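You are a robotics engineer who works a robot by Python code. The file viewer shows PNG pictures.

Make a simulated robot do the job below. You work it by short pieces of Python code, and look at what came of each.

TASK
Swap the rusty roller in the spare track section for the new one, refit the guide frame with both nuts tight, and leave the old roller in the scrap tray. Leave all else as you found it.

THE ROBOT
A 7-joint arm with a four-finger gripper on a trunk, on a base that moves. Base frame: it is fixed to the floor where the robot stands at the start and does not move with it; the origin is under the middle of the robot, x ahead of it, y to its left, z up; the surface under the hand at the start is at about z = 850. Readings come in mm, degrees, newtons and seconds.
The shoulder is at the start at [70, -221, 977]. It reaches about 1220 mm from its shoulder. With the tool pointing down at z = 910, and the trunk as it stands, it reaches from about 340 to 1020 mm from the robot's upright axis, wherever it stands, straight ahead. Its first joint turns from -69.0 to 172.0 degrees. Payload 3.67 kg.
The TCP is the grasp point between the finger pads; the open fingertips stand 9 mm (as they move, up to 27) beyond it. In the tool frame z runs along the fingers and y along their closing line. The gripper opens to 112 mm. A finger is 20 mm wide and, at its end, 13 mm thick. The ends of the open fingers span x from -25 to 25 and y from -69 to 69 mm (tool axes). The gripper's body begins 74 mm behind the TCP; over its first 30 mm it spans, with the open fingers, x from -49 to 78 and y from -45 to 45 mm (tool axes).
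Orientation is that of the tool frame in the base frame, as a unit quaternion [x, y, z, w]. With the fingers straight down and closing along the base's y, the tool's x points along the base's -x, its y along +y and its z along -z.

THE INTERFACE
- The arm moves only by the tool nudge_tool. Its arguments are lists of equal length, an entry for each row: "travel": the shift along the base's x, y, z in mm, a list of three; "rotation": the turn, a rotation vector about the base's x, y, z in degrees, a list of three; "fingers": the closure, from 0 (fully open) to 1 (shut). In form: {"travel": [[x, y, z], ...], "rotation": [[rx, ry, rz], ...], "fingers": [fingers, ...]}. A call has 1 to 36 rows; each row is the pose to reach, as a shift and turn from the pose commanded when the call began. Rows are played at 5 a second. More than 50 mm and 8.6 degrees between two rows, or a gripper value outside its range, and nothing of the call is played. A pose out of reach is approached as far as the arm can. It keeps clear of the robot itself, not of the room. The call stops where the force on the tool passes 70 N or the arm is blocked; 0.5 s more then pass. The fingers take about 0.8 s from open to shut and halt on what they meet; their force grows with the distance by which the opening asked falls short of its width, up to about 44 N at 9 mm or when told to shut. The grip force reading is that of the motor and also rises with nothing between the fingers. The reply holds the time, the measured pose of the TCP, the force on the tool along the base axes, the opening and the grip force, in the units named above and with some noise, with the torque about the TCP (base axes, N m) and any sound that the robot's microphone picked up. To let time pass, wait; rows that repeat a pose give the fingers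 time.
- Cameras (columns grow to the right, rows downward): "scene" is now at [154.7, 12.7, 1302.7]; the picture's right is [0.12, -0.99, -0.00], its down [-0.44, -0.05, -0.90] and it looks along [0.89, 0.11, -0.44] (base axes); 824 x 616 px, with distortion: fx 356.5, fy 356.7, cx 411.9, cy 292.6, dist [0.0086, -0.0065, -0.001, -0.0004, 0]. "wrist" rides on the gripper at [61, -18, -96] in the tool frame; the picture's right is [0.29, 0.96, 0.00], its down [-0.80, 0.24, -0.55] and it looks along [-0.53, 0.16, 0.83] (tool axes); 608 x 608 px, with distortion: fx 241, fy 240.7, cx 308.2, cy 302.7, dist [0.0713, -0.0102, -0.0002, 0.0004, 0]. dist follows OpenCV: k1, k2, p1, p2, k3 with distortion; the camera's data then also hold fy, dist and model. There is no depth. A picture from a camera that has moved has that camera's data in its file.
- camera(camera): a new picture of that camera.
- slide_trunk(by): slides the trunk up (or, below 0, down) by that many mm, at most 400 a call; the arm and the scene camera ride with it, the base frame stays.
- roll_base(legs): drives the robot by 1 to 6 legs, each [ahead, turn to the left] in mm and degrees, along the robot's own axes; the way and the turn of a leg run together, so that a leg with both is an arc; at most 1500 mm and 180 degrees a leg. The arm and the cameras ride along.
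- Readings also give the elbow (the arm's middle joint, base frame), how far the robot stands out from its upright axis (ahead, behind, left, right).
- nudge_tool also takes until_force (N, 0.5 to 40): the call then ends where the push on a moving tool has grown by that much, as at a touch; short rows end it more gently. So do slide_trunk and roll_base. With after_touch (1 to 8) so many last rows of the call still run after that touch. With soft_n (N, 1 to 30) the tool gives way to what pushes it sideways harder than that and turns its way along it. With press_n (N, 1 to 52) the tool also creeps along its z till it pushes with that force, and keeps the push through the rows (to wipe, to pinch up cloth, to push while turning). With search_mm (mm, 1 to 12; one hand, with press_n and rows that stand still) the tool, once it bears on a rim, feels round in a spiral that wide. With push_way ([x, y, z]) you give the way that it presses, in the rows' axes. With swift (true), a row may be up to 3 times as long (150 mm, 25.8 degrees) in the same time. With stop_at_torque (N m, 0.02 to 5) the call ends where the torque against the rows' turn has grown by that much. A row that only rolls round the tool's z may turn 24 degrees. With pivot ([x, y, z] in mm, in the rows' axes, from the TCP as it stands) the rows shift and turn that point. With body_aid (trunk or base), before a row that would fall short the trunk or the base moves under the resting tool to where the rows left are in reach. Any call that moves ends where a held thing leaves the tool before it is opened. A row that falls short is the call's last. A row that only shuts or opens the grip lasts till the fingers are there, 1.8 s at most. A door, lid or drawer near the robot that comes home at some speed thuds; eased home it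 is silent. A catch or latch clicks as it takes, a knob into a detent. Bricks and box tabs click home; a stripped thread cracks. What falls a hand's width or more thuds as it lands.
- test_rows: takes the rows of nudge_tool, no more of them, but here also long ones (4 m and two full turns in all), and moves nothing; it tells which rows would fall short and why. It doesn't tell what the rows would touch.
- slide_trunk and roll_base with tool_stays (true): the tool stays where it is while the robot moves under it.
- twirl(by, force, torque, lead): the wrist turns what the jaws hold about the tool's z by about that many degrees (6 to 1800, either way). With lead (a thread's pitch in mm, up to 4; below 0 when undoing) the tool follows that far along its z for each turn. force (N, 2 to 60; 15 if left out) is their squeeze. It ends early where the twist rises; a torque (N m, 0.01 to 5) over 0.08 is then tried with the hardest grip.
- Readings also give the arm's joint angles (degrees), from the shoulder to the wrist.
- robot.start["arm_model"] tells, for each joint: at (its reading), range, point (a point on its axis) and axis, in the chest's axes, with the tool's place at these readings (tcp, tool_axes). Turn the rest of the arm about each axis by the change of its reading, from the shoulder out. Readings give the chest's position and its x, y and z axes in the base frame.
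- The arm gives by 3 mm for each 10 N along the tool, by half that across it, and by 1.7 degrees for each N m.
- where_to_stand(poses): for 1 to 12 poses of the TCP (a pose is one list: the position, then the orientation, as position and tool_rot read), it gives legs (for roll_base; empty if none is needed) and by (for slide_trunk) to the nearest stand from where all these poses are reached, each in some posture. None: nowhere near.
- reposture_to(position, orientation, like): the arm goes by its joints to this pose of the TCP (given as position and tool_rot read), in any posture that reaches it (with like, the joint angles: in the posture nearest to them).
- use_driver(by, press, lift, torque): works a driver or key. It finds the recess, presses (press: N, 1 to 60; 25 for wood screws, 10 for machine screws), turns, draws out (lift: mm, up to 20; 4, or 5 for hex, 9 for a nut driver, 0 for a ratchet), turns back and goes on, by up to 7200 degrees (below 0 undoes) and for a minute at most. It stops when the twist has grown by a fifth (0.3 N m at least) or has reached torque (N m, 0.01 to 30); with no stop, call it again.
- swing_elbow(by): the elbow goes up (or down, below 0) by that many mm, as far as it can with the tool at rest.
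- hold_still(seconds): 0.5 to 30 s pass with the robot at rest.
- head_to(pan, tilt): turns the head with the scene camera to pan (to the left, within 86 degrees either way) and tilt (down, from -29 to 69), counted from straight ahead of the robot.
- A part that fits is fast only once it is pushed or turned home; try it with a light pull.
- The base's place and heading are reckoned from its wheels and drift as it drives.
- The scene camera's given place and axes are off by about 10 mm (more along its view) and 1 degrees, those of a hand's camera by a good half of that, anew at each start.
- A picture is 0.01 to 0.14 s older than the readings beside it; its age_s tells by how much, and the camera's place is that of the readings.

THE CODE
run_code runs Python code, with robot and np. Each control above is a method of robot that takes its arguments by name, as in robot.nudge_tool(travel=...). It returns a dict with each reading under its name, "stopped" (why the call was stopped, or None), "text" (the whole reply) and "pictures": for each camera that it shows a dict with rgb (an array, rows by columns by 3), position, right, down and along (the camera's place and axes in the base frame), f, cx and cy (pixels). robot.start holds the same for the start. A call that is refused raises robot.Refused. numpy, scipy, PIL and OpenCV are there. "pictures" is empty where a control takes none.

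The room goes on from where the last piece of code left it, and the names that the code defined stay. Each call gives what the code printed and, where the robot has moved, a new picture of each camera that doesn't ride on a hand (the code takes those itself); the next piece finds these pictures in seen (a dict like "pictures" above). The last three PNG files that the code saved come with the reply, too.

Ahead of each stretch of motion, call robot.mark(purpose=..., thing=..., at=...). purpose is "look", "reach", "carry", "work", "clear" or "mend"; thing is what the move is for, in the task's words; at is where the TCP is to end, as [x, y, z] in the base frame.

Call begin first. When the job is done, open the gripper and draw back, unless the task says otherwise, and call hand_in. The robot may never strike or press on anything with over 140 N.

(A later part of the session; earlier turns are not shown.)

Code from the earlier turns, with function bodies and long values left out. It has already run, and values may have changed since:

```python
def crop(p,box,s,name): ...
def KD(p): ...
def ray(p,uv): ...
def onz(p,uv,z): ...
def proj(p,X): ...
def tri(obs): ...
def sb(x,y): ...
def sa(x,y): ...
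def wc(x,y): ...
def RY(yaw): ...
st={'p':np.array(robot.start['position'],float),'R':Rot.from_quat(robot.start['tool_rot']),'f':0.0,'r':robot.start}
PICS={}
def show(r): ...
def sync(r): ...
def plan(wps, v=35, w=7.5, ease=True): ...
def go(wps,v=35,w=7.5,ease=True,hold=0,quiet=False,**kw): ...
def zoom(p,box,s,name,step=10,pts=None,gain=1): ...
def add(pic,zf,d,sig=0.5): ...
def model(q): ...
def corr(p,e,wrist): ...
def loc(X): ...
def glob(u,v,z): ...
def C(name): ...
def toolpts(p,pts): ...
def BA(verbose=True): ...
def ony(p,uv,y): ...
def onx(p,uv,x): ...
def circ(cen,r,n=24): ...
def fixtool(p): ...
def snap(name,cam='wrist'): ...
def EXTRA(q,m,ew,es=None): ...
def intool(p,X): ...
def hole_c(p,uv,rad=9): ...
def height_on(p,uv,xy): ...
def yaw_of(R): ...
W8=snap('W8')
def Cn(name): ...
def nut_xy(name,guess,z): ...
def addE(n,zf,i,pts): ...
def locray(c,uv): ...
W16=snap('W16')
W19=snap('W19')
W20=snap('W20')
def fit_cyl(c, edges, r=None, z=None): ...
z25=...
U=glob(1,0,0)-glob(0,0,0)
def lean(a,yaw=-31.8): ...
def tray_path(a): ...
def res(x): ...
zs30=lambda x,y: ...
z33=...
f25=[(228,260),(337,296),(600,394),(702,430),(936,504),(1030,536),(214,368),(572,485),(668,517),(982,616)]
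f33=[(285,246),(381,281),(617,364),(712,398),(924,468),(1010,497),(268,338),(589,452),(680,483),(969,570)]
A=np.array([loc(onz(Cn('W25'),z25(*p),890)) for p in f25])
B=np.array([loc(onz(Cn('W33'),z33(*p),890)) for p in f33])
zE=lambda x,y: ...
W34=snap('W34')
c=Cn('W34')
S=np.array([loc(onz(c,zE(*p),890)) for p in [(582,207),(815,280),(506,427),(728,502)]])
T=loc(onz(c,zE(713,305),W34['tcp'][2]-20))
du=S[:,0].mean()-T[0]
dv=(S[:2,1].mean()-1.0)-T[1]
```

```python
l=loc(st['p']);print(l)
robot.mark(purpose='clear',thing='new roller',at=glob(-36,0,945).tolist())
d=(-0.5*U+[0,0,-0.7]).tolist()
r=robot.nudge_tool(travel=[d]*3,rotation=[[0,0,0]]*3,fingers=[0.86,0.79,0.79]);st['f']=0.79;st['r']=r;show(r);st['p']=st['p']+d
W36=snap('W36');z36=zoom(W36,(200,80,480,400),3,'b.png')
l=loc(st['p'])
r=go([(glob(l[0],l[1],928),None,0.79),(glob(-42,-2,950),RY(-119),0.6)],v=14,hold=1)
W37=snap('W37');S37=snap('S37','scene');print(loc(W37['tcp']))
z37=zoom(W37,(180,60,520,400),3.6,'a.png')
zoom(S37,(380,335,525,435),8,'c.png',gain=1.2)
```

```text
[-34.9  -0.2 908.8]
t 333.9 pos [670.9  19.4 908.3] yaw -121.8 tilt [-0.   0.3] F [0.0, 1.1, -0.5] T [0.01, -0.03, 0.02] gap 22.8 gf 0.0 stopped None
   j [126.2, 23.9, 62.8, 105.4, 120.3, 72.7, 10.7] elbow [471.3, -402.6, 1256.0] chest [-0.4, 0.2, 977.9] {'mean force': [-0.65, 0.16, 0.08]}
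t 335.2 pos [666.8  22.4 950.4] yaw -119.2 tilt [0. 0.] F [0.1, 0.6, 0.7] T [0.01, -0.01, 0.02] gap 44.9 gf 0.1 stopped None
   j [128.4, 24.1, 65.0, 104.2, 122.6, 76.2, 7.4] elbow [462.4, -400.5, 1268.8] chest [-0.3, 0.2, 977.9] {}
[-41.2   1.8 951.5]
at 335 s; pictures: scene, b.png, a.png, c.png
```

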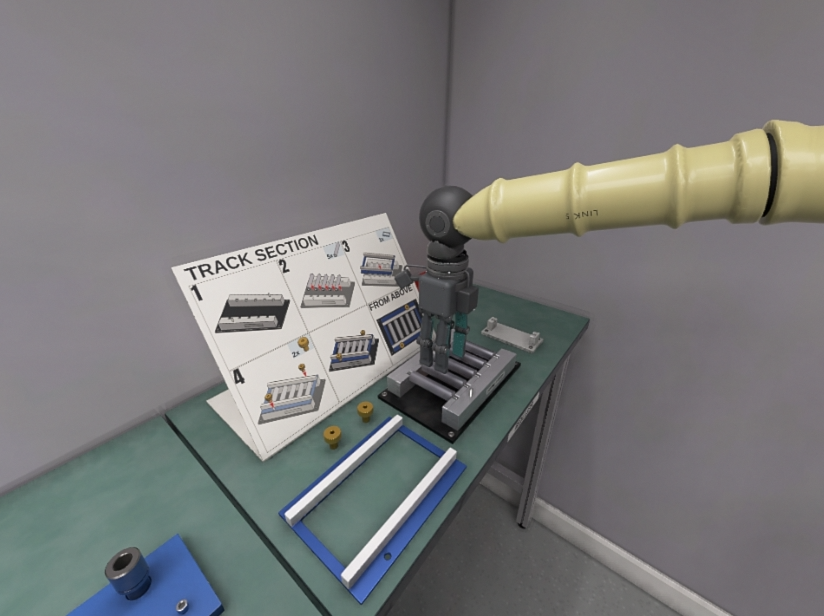

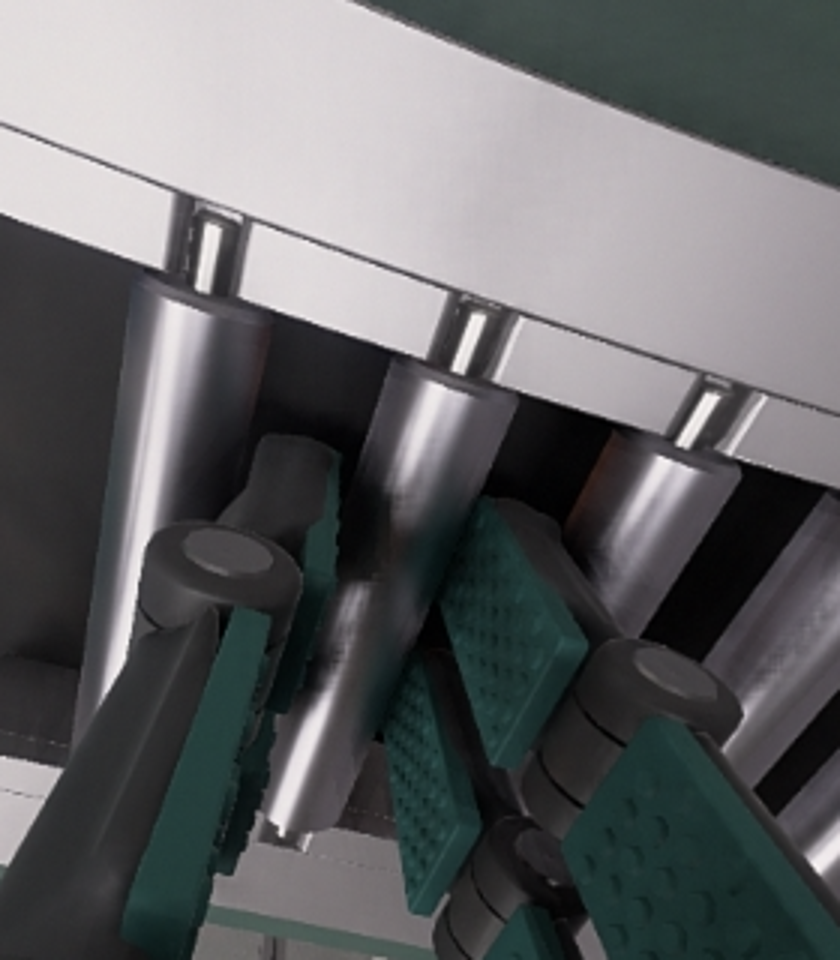

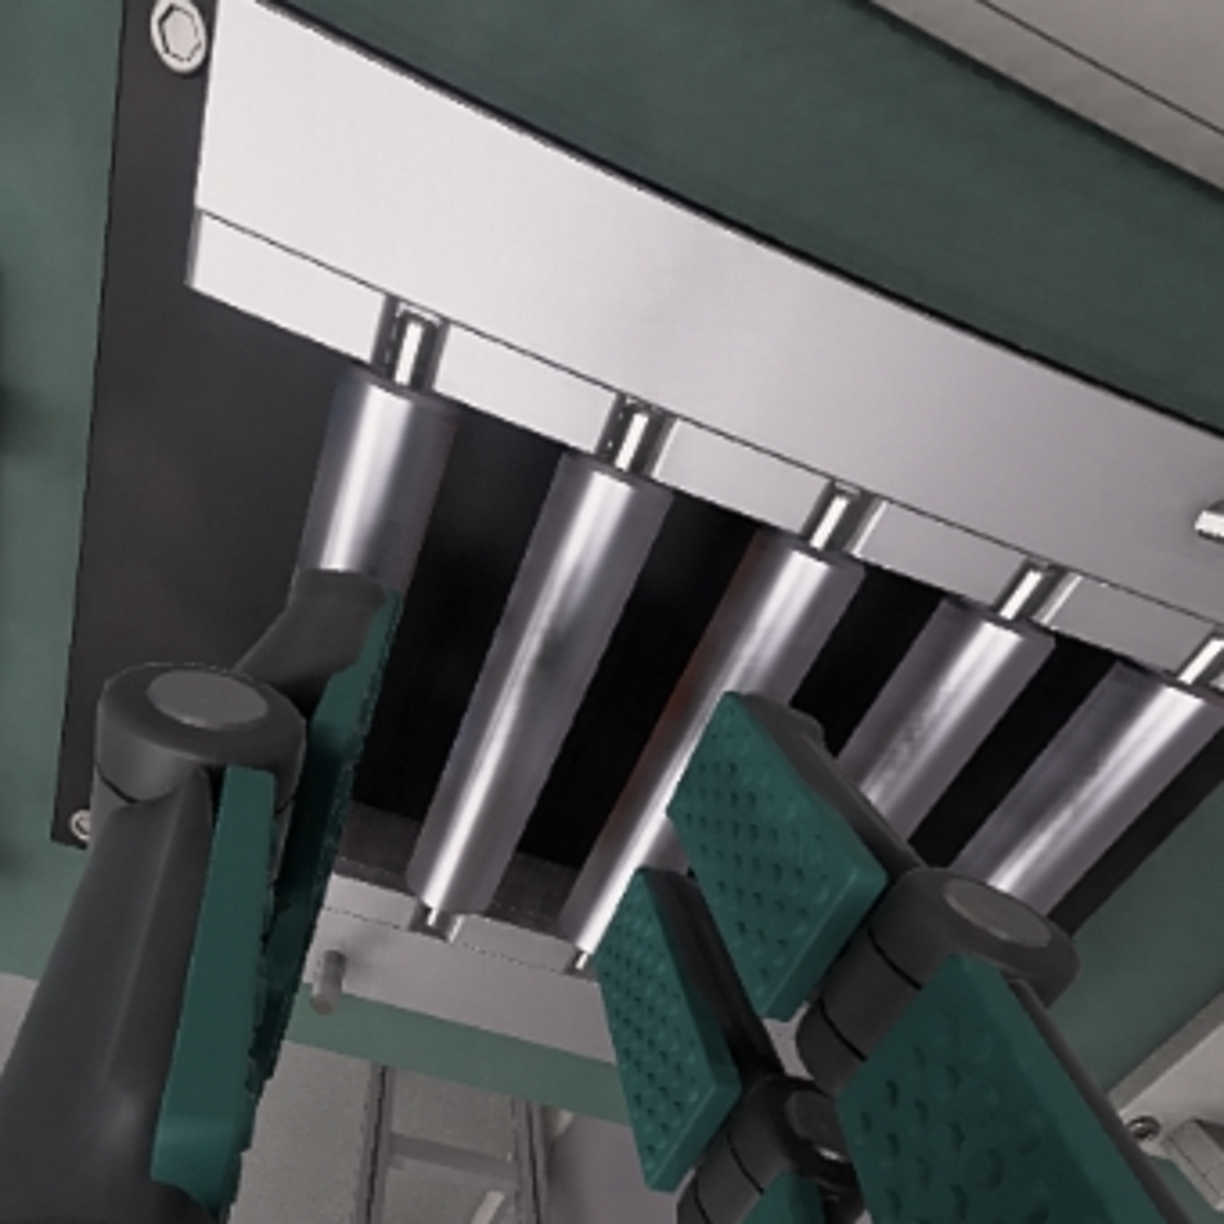

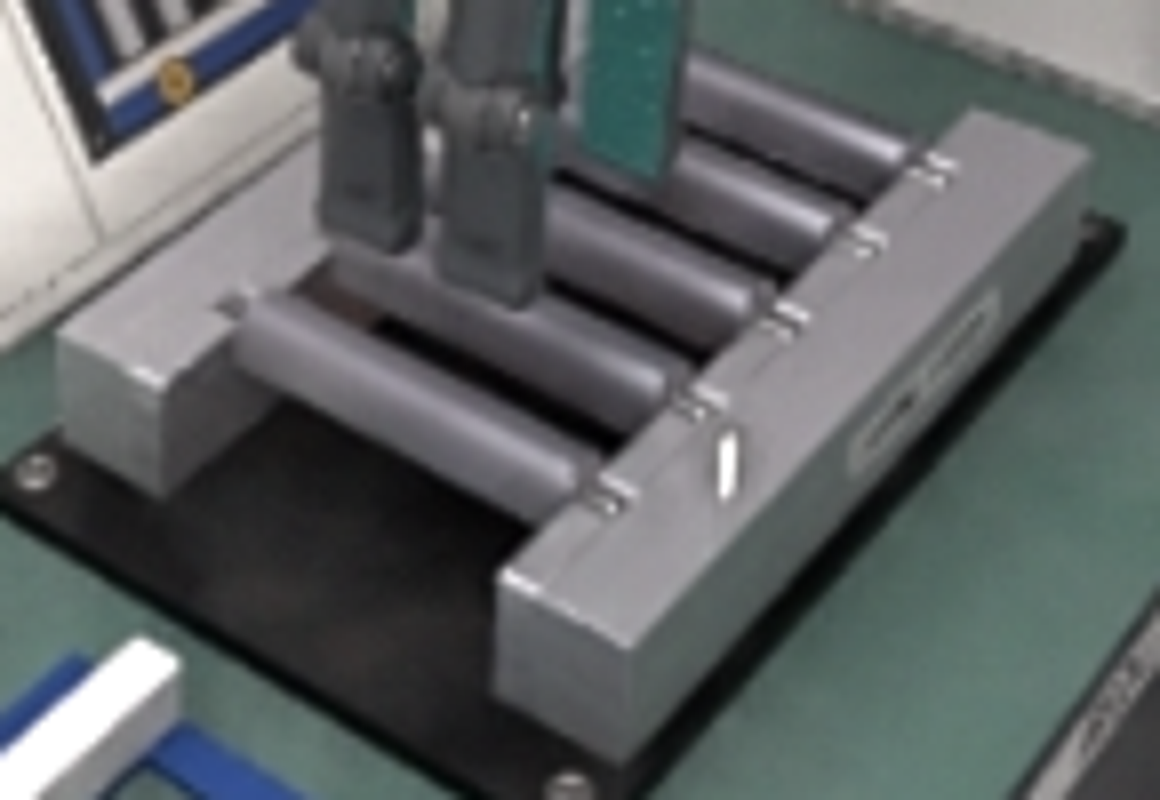

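```python
robot.mark(purpose='reach',thing='guide frame',at=glob(-249,-94.5,884).tolist())
wps=[(glob(-80,-18,962),RY(-104),0.6),(glob(-215,-80,950),RY(-44),0.68),(glob(-249,-94.5,918),RY(-31.8),0.72),(glob(-249,-94.5,902),RY(-31.8),0.72)]
r=go(wps,v=30,hold=2)
W38=snap('W38');print(loc(W38['tcp']))
z38=zoom(W38,(170,0,608,460),2.7,'a.png')
def holeA(name,z,guess=None,rad=16):
    p=PICS[name];c=Cn(name);g=p['rgb'].astype(float)
    blue=(g[...,2]-g[...,0]>45)&(g[...,2]-g[...,1]>25)
    from scipy import ndimage as ndi
    lab,n=ndi.label(~blue);best=None
    for i,s in enumerate(ndi.find_objects(lab),1):
        a=(lab[s]==i).sum()
        if 100<a<900:
            cy,cx=ndi.center_of_mass(lab==i);d=np.hypot(cx-326,cy-158)
            if best is None or d<best[0]: best=(d,cx,cy,a)
    X=onz(c,best[1:3],z);return np.array(best[1:]),loc(X),intool(p,X)
for n,z in [('W19',891.7),('W20',W20['tcp'][2]-33.5),('W21',852),('W22',852),('W38',852)]:
    try: print(n,holeA(n,z))
    except Exception as e: print(n,e)
```

```text
t 338.5 pos [440.7  52.9 899.4] yaw -31.9 tilt [ 0.2 -0.2] F [-0.5, 0.2, -0.1] T [0.01, -0.03, 0.01] gap 31.7 gf 0.1 stopped None
   j [122.0, 25.6, 80.1, 131.1, 114.9, 75.4, -48.3] elbow [485.5, -414.9, 1226.9] chest [-0.6, 0.2, 978.0] {'mean force': [0.0, -0.38, -0.44]}
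[-249.2  -92.3  902.1]
W19 (array([326.4, 158.8, 377. ]), array([-53.3, -64.3, 891.7]), array([ 53.5, -15.1,  34.5]))
W20 (array([326.3, 158. , 310. ]), array([-54.7, -66.1, 920. ]), array([ 53.8, -15.3,  33.8]))
W21 (array([326.6, 158.4, 311. ]), array([-302.5, -109.1,  852. ]), array([ 53.7, -15.2,  33.5]))
W22 (array([326.6, 158.3, 315. ]), array([-303. , -109.5,  852. ]), array([ 53.7, -15.1,  33.5]))
W38 (array([321.3, 153.7, 252. ]), array([-303.1, -109.1,  852. ]), array([ 54.2, -17. ,  49.7]))
at 339 s; pictures: scene, a.png
```

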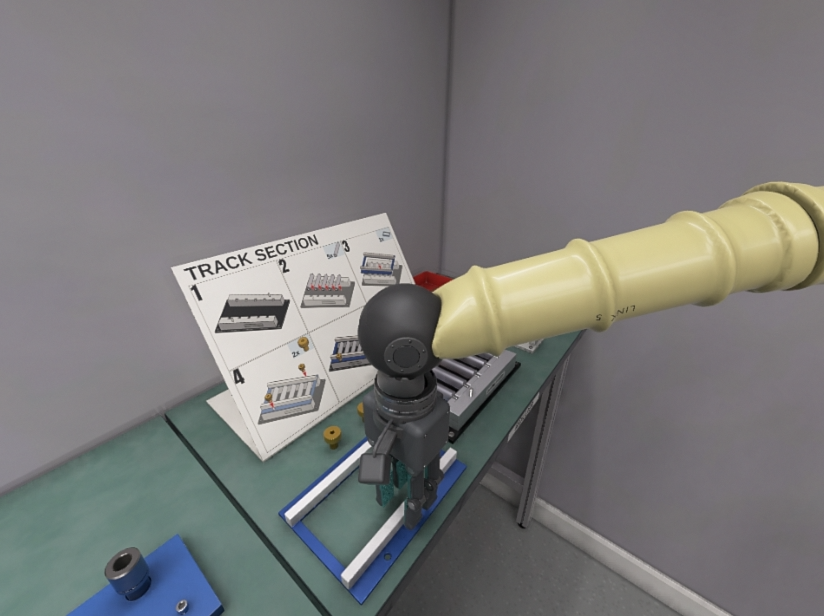

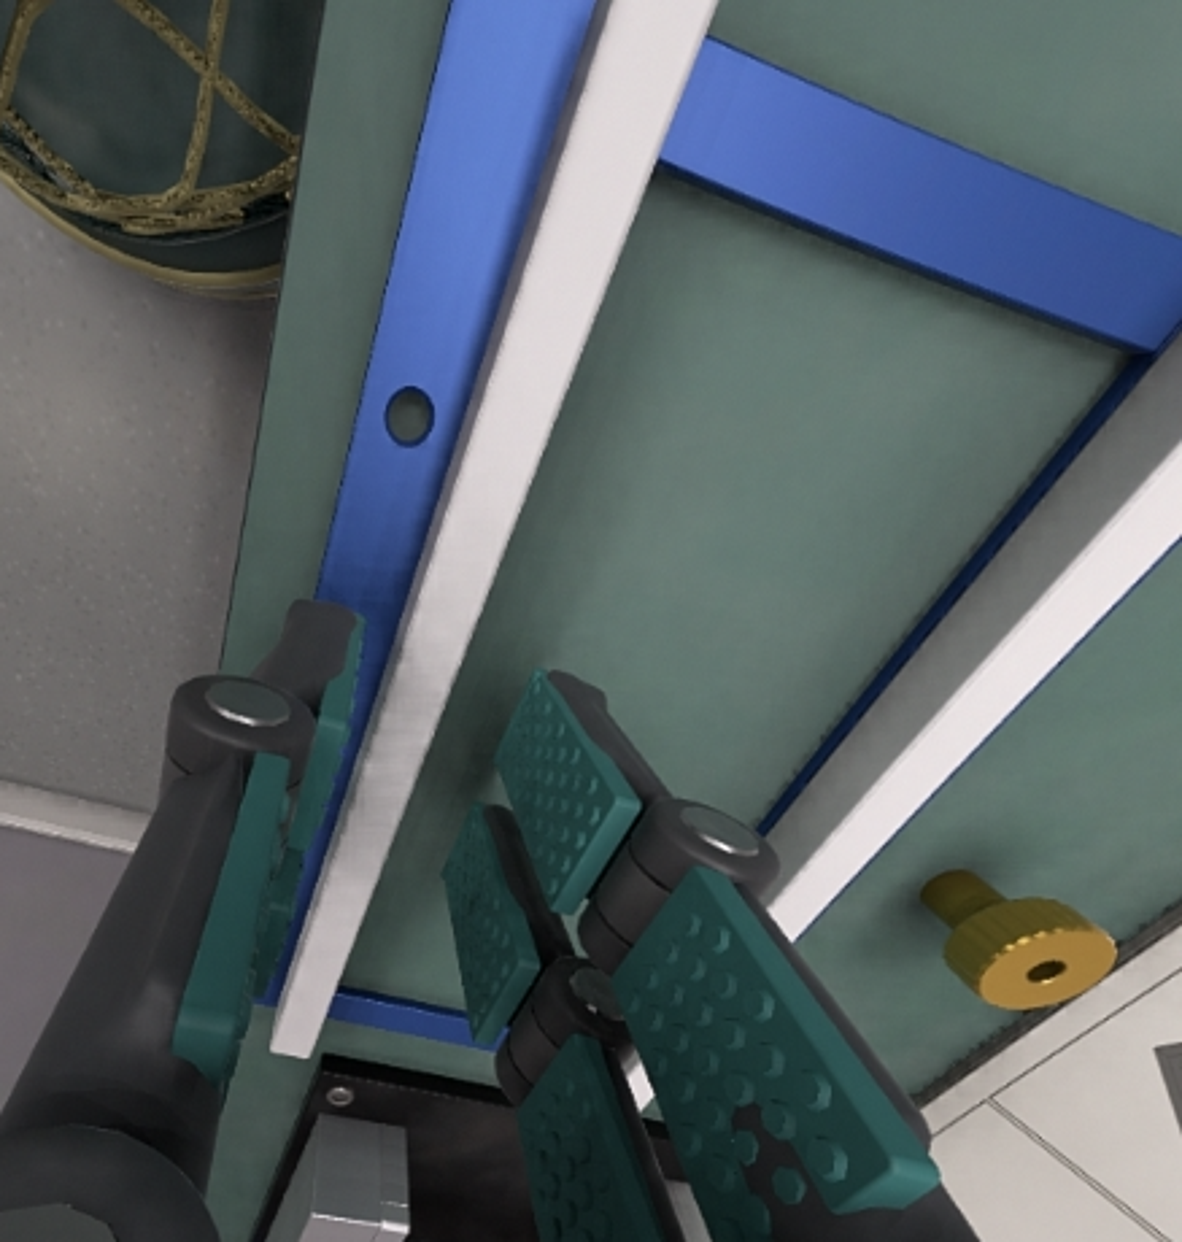

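```python
r=go([(glob(-249.4,-96.0,885.3),RY(-31.8),0.78)],v=7,until_force=6)
if not r['stopped']:
    r=robot.nudge_tool(travel=[[0,0,0]]*3,rotation=[[0,0,0]]*3,fingers=[0.9,1,1]);st['f']=1;st['r']=r;show(r)
W39=snap('W39');print(loc(W39['tcp']),holeA('W39',852))
z39=zoom(W39,(170,0,608,460),2.7,'a.png')
```

```text
t 340.2 pos [439.4  51.6 883.5] yaw -31.9 tilt [ 0.2 -0.1] F [-0.7, 0.0, 0.9] T [0.03, -0.01, 0.02] gap 24.6 gf 0.0 stopped None
   j [120.5, 25.5, 79.4, 131.9, 112.9, 74.8, -47.4] elbow [491.3, -414.4, 1218.0] chest [0.5, -1.4, 977.2] {}
t 341.4 pos [438.4  52.  883.7] yaw -31.7 tilt [ 0.2 -0.1] F [-0.2, 0.0, -0.5] T [-0.03, -0.21, 0.04] gap 12.0 gf 43.0 stopped None
   j [120.4, 25.6, 79.4, 131.8, 113.0, 74.9, -47.7] elbow [490.3, -411.5, 1216.5] chest [0.4, -1.5, 977.2] {'mean force': [-0.17, 0.06, 0.9]}
[-249.8  -94.4  884.5] (array([327.6, 155.8, 319. ]), array([-304.4, -109.5,  852. ]), array([ 54.7, -15.2,  32.3]))
at 341 s; pictures: scene, a.png
```

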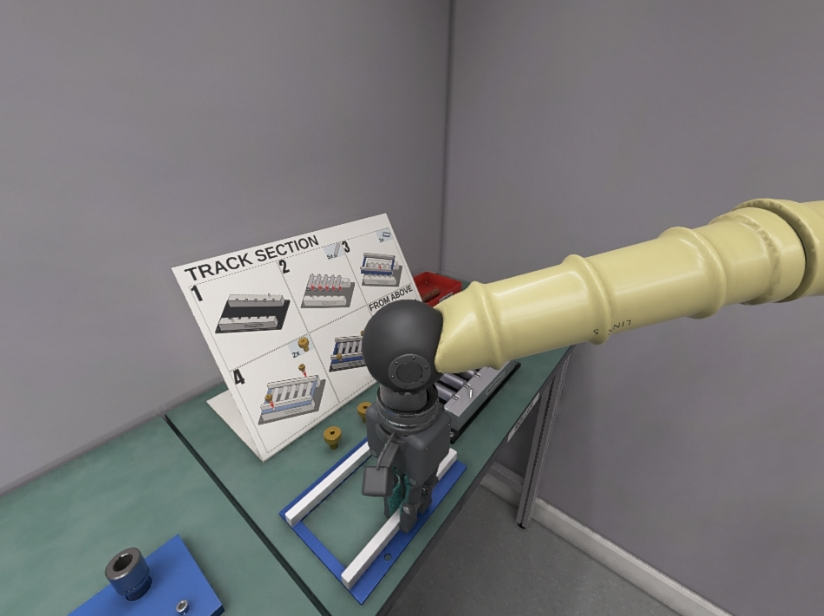

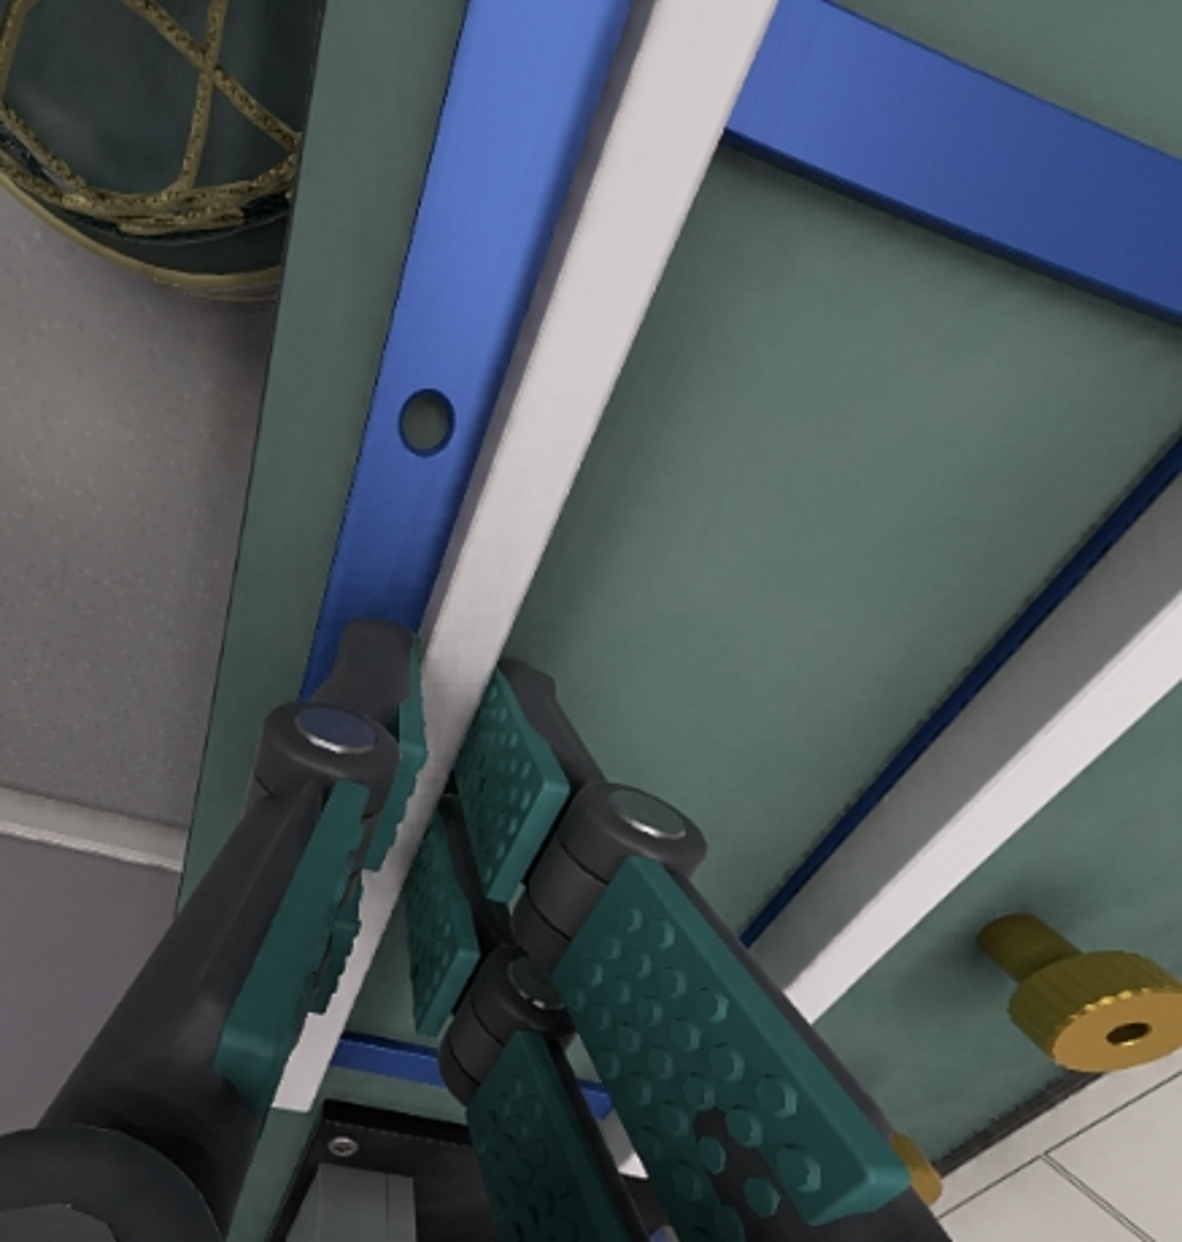

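```python
robot.mark(purpose='carry',thing='guide frame',at=glob(0.7,-51,924).tolist())
wps=[(glob(-249.4,-96,930),None,1),(glob(-205,-90,962),None,1),(glob(-30,-55,964),None,1),(glob(0.7,-51,956),None,1),(glob(0.7,-51,945),None,1)]
r=go(wps,v=24,hold=2)
W40=snap('W40');S40=snap('S40','scene');print(loc(W40['tcp']),holeA('W40',W40['tcp'][2]-32.5))
z40=zoom(W40,(170,0,608,460),2.7,'a.png')
zH=zoom(W40,(302,132,352,182),16,'b.png')
zoom(S40,(370,290,540,440),6,'c.png')
```

```text
t 344.9 pos [673.2 -44.4 943.9] yaw -31.8 tilt [ 0.1 -0.2] F [1.1, 0.1, -3.1] T [-0.12, 0.05, -0.02] gap 12.0 gf 43.3 stopped None
   j [117.4, 33.7, 77.4, 106.5, 112.4, 87.0, -78.5] elbow [472.8, -478.9, 1178.9] chest [0.7, -1.6, 977.3] {'mean force': [-0.04, 0.48, -2.48]}
[  1.1 -49.5 945.5] (array([327.4, 155.7, 326. ]), array([-53.5, -64.7, 913. ]), array([ 54.7, -15.2,  32.4]))
at 345 s; pictures: scene, a.png, b.png, c.png
```

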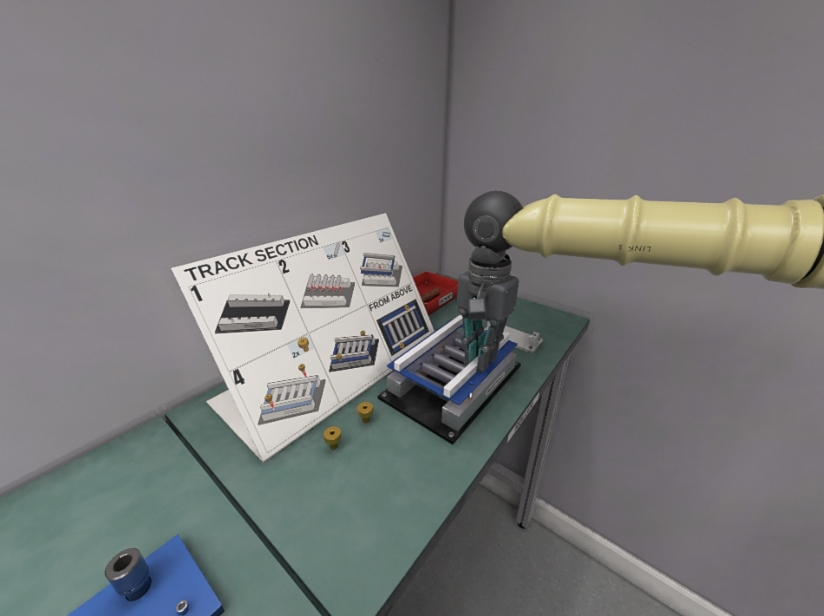

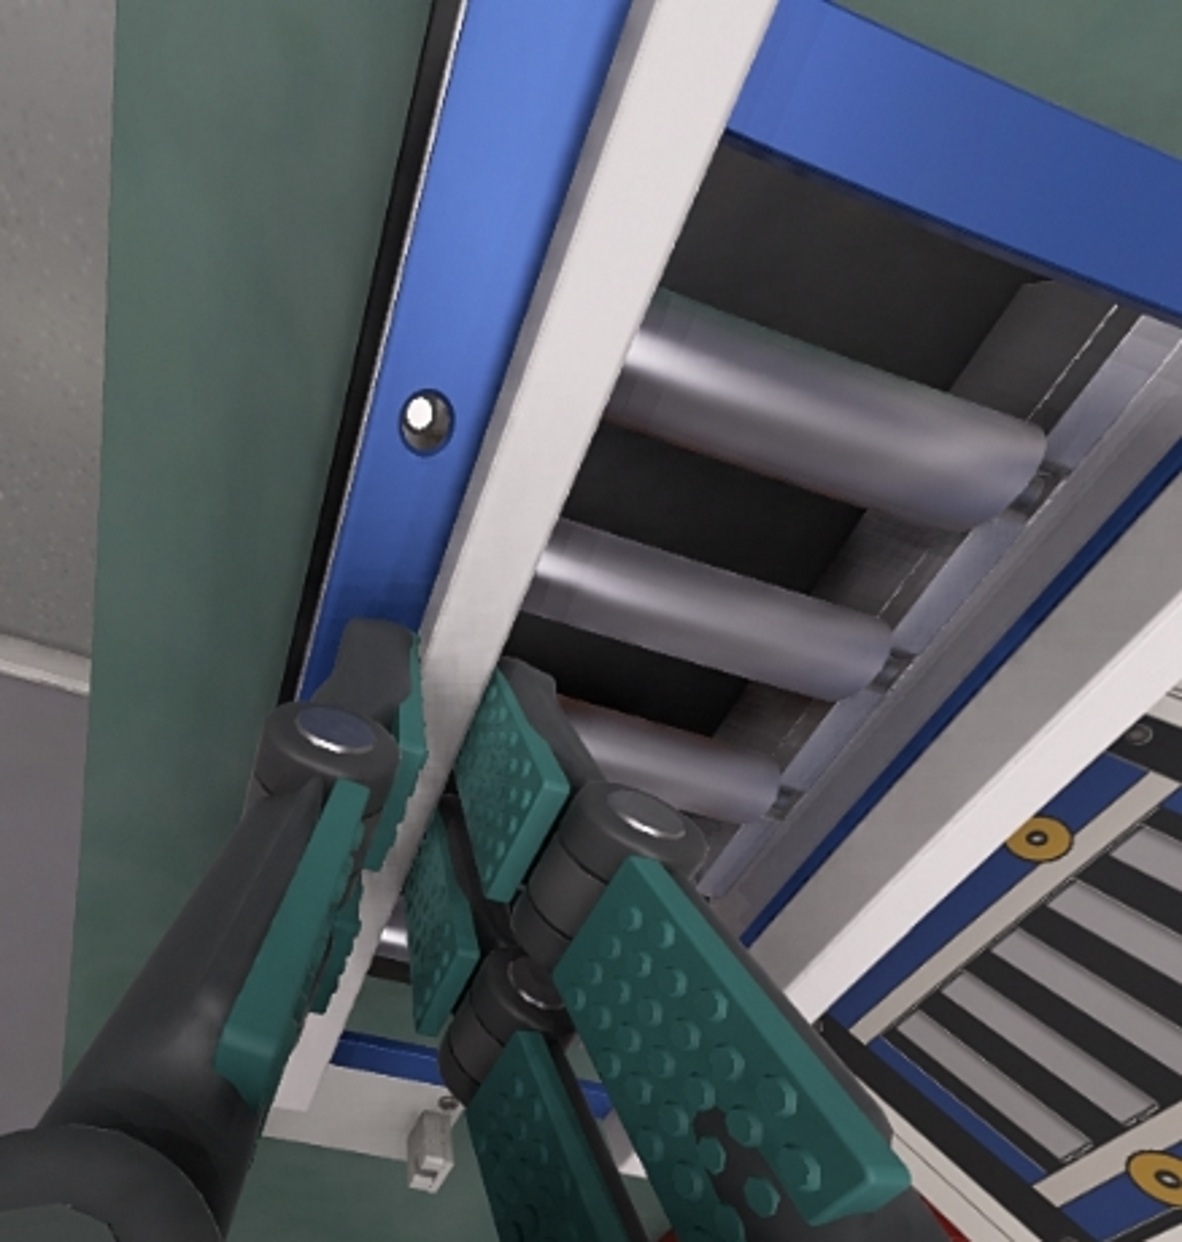

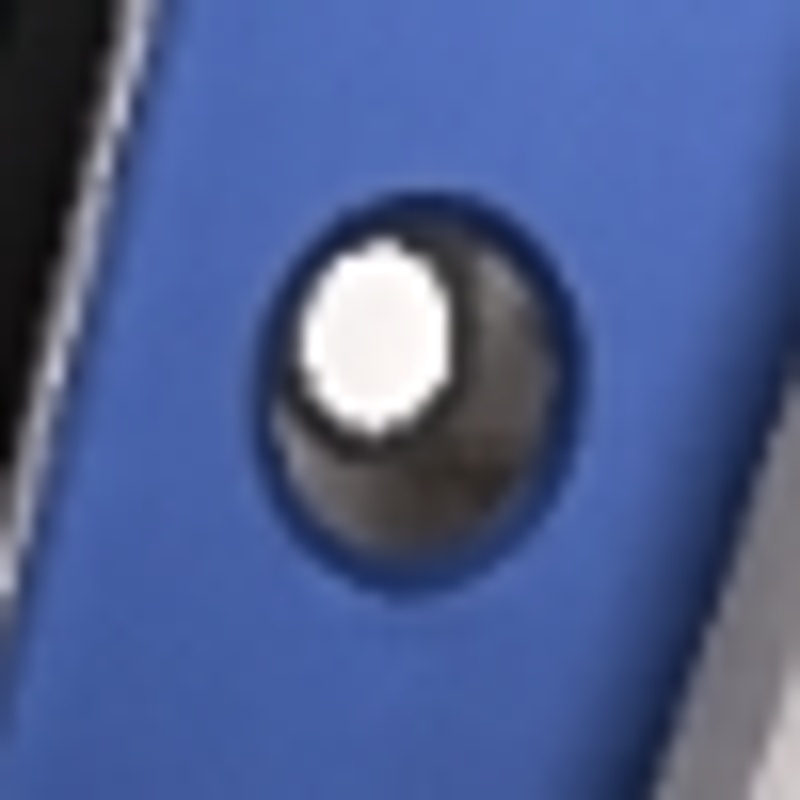

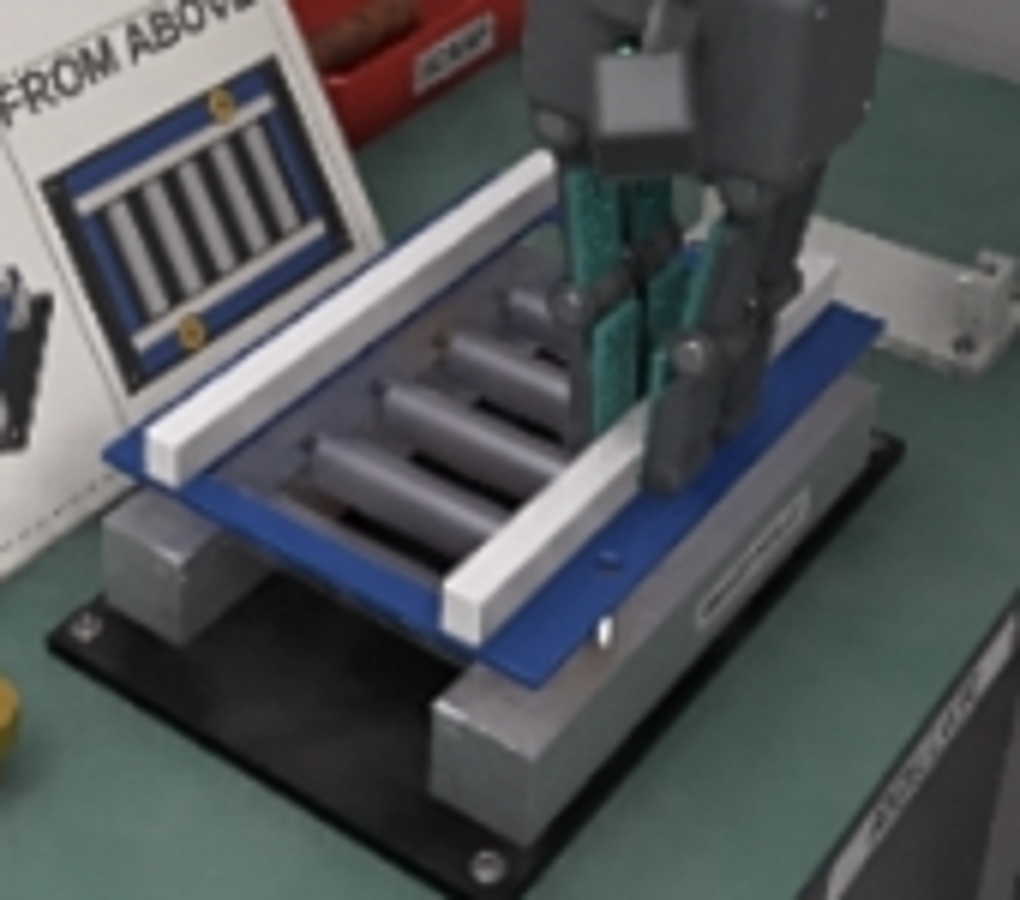

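```python
c=Cn('W40');zf=W40['tcp'][2]-32.5
h=loc(onz(c,zH(420,394),zf));s_=loc(onz(c,zH(377,336),906));print(h,s_,s_-h)
from scipy.ndimage import map_coordinates
def profile(name,z,u,vs):
    c=Cn(name);uv=proj(c,[glob(u,v,z) for v in vs]);g=PICS[name]['rgb'].astype(float)
    return np.stack([map_coordinates(g[...,k],[uv[:,1],uv[:,0]],order=1) for k in range(3)],1)
for name,zf_ in [('W19',891.7),('W20',W20['tcp'][2]-33.5),('W40',zf)]:
    vs=np.arange(-80,-69,.05);E1=[];E2=[]
    for u in np.arange(-95,-10,4.):
        p=profile(name,zf_,u,vs);b=p[:,2]-p[:,0];i=np.argmax(b>0.5*b[-20:].mean());E1.append((u,vs[i]))
        p=profile(name,890,u,vs);i=np.argmax(p[:,0]-0.7*np.clip(p[:,2]-p[:,0],0,None)*3);E2.append((u,vs[i]))
    E1=np.array(E1);E2=np.array(E2)
    a=np.polyfit(*E1.T,1);b=np.polyfit(*E2.T,1)
    print(name,'frame',np.round(np.degrees(a[0]),2),np.round(np.polyval(a,-55),2),np.std(E1[:,1]-np.polyval(a,E1[:,0])).round(2),'block',np.round(np.degrees(b[0]),2),np.round(np.polyval(b,-55),2),np.std(E2[:,1]-np.polyval(b,E2[:,0])).round(2))
```

```text
[-53.4 -64.6 913. ] [-54.1 -65.6 906. ] [-0.7 -1.1 -7. ]
W19 frame -0.51 -72.98 0.45 block 1.09 -74.0 1.23
W20 frame -0.47 -74.9 0.24 block -0.16 -75.5 0.11
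W40 frame 0.91 -73.84 1.29 block -0.09 -74.09 0.1
at 345 s; pictures: none, as the robot has not moved
```

```python
def edge(name,z,us,v0,v1,f):
    vs=np.arange(v0,v1,.05);E=[]
    for u in us:
        p=f(profile(name,z,u,vs));from scipy.ndimage import gaussian_filter1d as gf
        i=np.argmax(gf(p,6,order=1));E.append((u,vs[i]))
    return np.array(E)
for name,zf_ in [('W17',891.7),('W19',W19['tcp'][2]-33.5),('W20',W20['tcp'][2]-33.5),('W40',zf)]:
    E=edge(name,zf_+17.3,list(np.arange(-95,-35,4.))+list(np.arange(80,100,4.)),-49,-41,lambda p:-p[:,0])
    a=np.polyfit(*E.T,1);print(name,'rail inner',np.round(np.degrees(a[0]),2),np.round(np.polyval(a,[-55,55]),2),np.std(E[:,1]-np.polyval(a,E[:,0])).round(2))
    E=edge(name,858.4,np.arange(-100,-20,4.),-86,-76,lambda p:-p[:,1])
    a=np.polyfit(*E.T,1);print(name,'   plate',np.round(np.degrees(a[0]),2),np.round(np.polyval(a,[-55]),2),np.std(E[:,1]-np.polyval(a,E[:,0])).round(2))
    E=edge(name,851,np.arange(-150,100,10.),-140,-122,lambda p:p[:,1]-p[:,0])
    a=np.polyfit(*E.T,1);print(name,'   table',np.round(np.degrees(a[0]),2),np.round(np.polyval(a,[-55]),2),np.std(E[:,1]-np.polyval(a,E[:,0])).round(2))
```

```text
W17 rail inner -0.03 [-46.5 -46.5] 0.2
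W17    plate 0.02 [-81.3] 0.06
W17    table 1.23 [-136.8] 1.47
W19 rail inner 0.0 [-43.6 -43.6] 0.16
W19    plate 0.06 [-78.9] 0.06
W19    table 1.8 [-134.8] 2.66
W20 rail inner -0.08 [-45.2 -45.3] 0.1
W20    plate 0.03 [-80.7] 0.07
W20    table 1.06 [-135.7] 2.28
W40 rail inner -0.2 [-44.1 -44.5] 0.25
W40    plate 0.13 [-79.3] 0.07
W40    table 1.8 [-135.3] 2.06
at 345 s; pictures: none, as the robot has not moved
```

```python
r=go([(glob(-0.1,-52.0,941.5),RY(-31.6),1),(glob(-0.1,-52.0,920),RY(-31.6),1)],v=3,until_force=7,ease=False)
W41=snap('W41');S41=snap('S41','scene');print(loc(W41['tcp']))
z41=zoom(W41,(170,0,608,460),2.7,'a.png')
zoom(S41,(370,290,540,440),6,'c.png')
```

```text
t: 347.4
position: [674.0, -43.1, 924.2]
tool_rot: [0.274, 0.962, -0.001, 0.002]
force: [-0.1, 0.1, -1.4]
wrist_torque: [-0.06, -0.04, 0.01]
finger_gap: 12.0
grasp_force: 43.5
joint angles: [116.4, 33.8, 76.5, 107.5, 111.1, 85.5, -78.0]
elbow: [476.0, -479.5, 1172.8]
joints allow a turn about the tool's z of: [290.0, -90.0]
trunk travel left (down, up): [-426.0, 414.0]
robot x, y, heading: [-1.1, -1.7, 0.3]
stands out: [727.0, 280.0, 300.0, 566.0]
chest position: [0.5, -1.6, 977.2]
chest axes: [[1.0, 0.0, -0.0002], [0.0, 1.0, 0.0004], [0.0002, -0.0004, 1.0]]
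head pan, tilt: [7.1, 26.3]
stopped in row 9: the force on the tool changed by as much as was asked; the commanded pose now lies on the row's line, as far along as the tool got
t 347.4 pos [674.  -43.1 924.2] yaw -31.8 tilt [ 0.2 -0.2] F [-0.1, 0.1, -1.4] T [-0.06, -0.04, 0.01] gap 12.0 gf 43.5 stopped stopped in row 9: the force on the tool changed by as much as was asked; the commanded pose now lies on the row's line, as far along as the tool got
   j [116.4, 33.8, 76.5, 107.5, 111.1, 85.5, -78.0] elbow [476.0, -479.5, 1172.8] chest [0.5, -1.6, 977.2] {}
[ -0.9 -50.  924.6]
at 347 s; pictures: scene, a.png, c.png
```

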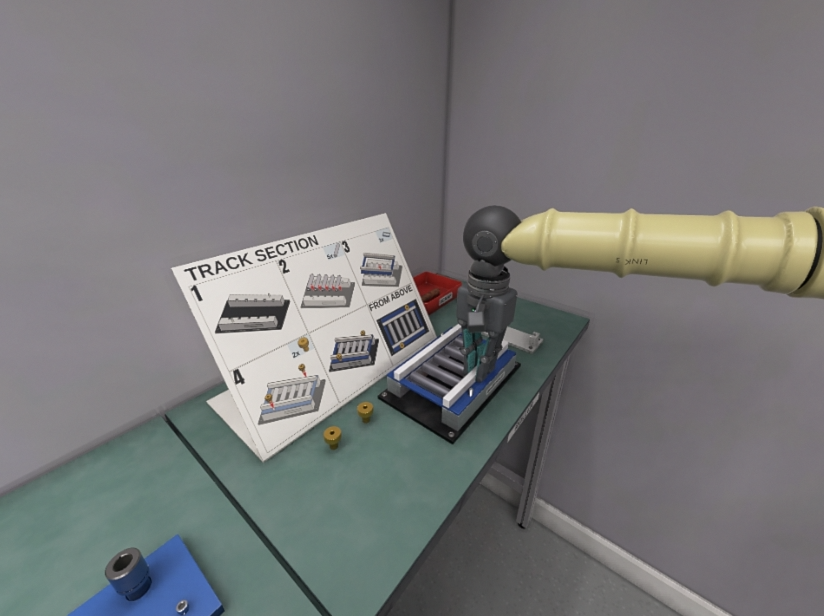

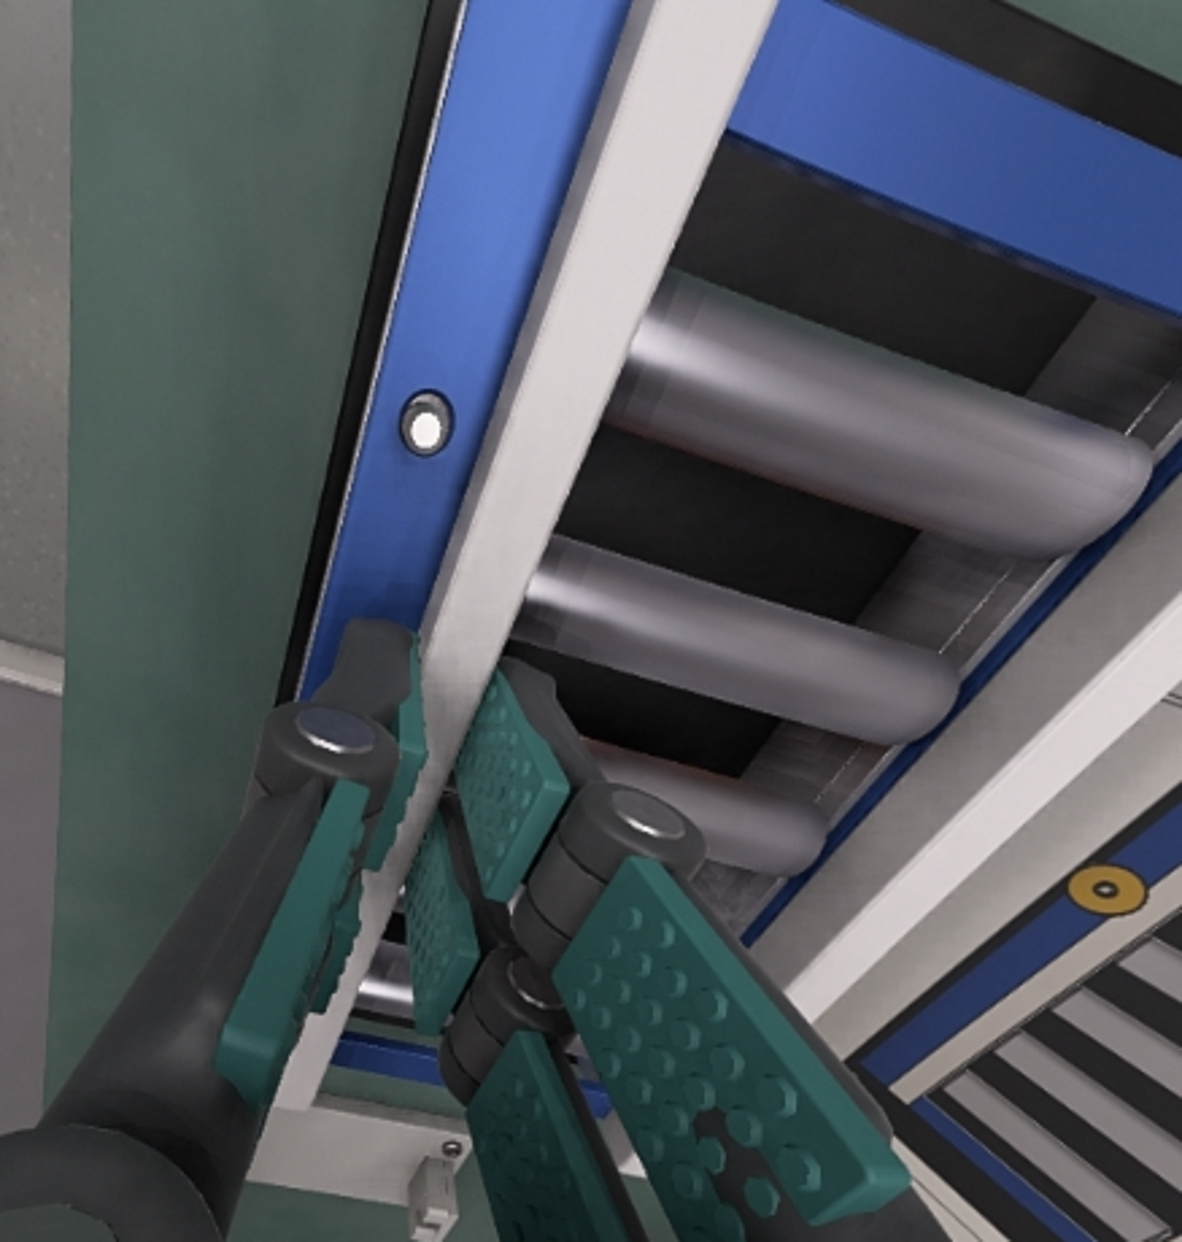

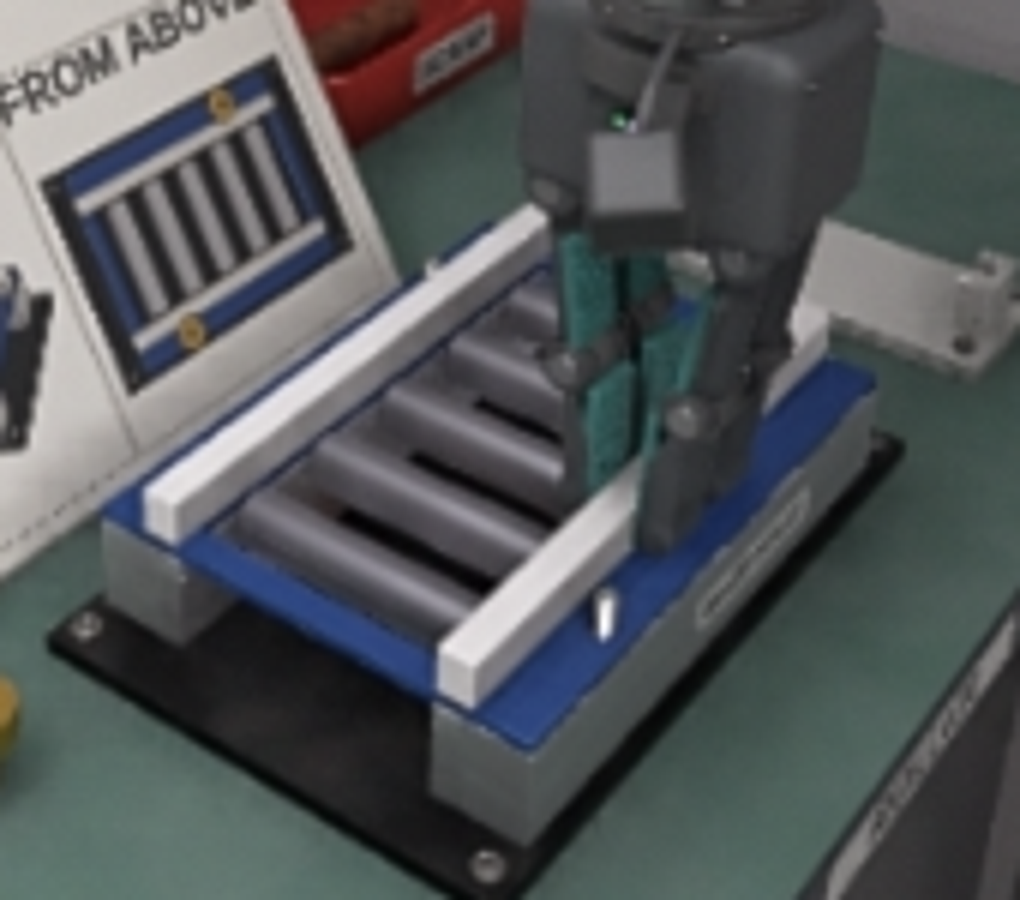

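```python
st['p']=glob(-0.3,-51.2,924.4);st['R']=RY(-31.7)
robot.mark(purpose='clear',thing='guide frame',at=glob(0,-51,955).tolist())
r=robot.nudge_tool(travel=[[0,0,-0.7]]*3,rotation=[[0,0,0]]*3,fingers=[1,0.88,0.74]);st['f']=0.74;st['r']=r;show(r);st['p']=st['p']+[0,0,-0.7]
W42=snap('W42')
ZN=880.7
NB=onz(Cn('W16'),(220+399/4-.5,180+438/4-.5),ZN);NA=onz(Cn('W8'),(220+402/4-.5,180+438/4-.5),ZN);print(loc(NB),loc(NA),intool(W16,NB),intool(W8,NA))
robot.mark(purpose='reach',thing='far nut',at=[NB[0],NB[1],897])
l=loc(NB)
wps=[(glob(-0.3,-51,948),None,0.7),(glob(-50,-22,964),None,0.62),(glob(l[0]+18,l[1]-10,955),None,0.6),(glob(l[0],l[1],935),None,0.6),(glob(l[0],l[1],918),None,0.6)]
r=go(wps,v=28,hold=2)
W43=snap('W43');S43=snap('S43','scene');print(loc(W43['tcp']));print(nut_xy('W43',NB,ZN))
z43=zoom(W43,(220,180,440,400),4,'a.png',pts=proj(Cn('W43'),circ(NB,12.5)))
zoom(S43,(370,290,540,440),6,'c.png')
```

```text
t 348.2 pos [674.1 -43.1 923.4] yaw -31.8 tilt [ 0.1 -0. ] F [0.4, -0.2, -0.2] T [-0.01, -0.03, 0.01] gap 28.9 gf 0.1 stopped None
   j [116.3, 33.9, 76.5, 107.5, 111.0, 85.4, -78.1] elbow [477.9, -481.0, 1172.1] chest [0.5, -1.6, 977.3] {'mean force': [-0.06, -0.13, 0.42]}
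[-173.9   58.6  880.7] [-241.7   59.2  880.7] [ 1.1 -1.7 16.2] [ 1.2 -1.3 16.4]
t 350.9 pos [583.8 141.6 919.2] yaw -31.4 tilt [ 0.3 -0.3] F [-0.4, 0.6, -0.5] T [0.0, 0.0, -0.02] gap 44.2 gf 0.1 stopped None
   j [117.9, 16.0, 78.9, 107.8, 114.8, 80.0, -61.7] elbow [522.6, -334.1, 1212.5] chest [0.4, -1.5, 977.3] {'mean force': [-0.49, -0.35, 0.11]}
[-172.6   58.   918.8]
(array([582.4, 142. , 880.7]), array([ 2.1,  0.1, 38.1]), array([321.5, 269.3]))
at 351 s; pictures: scene, a.png, c.png
```

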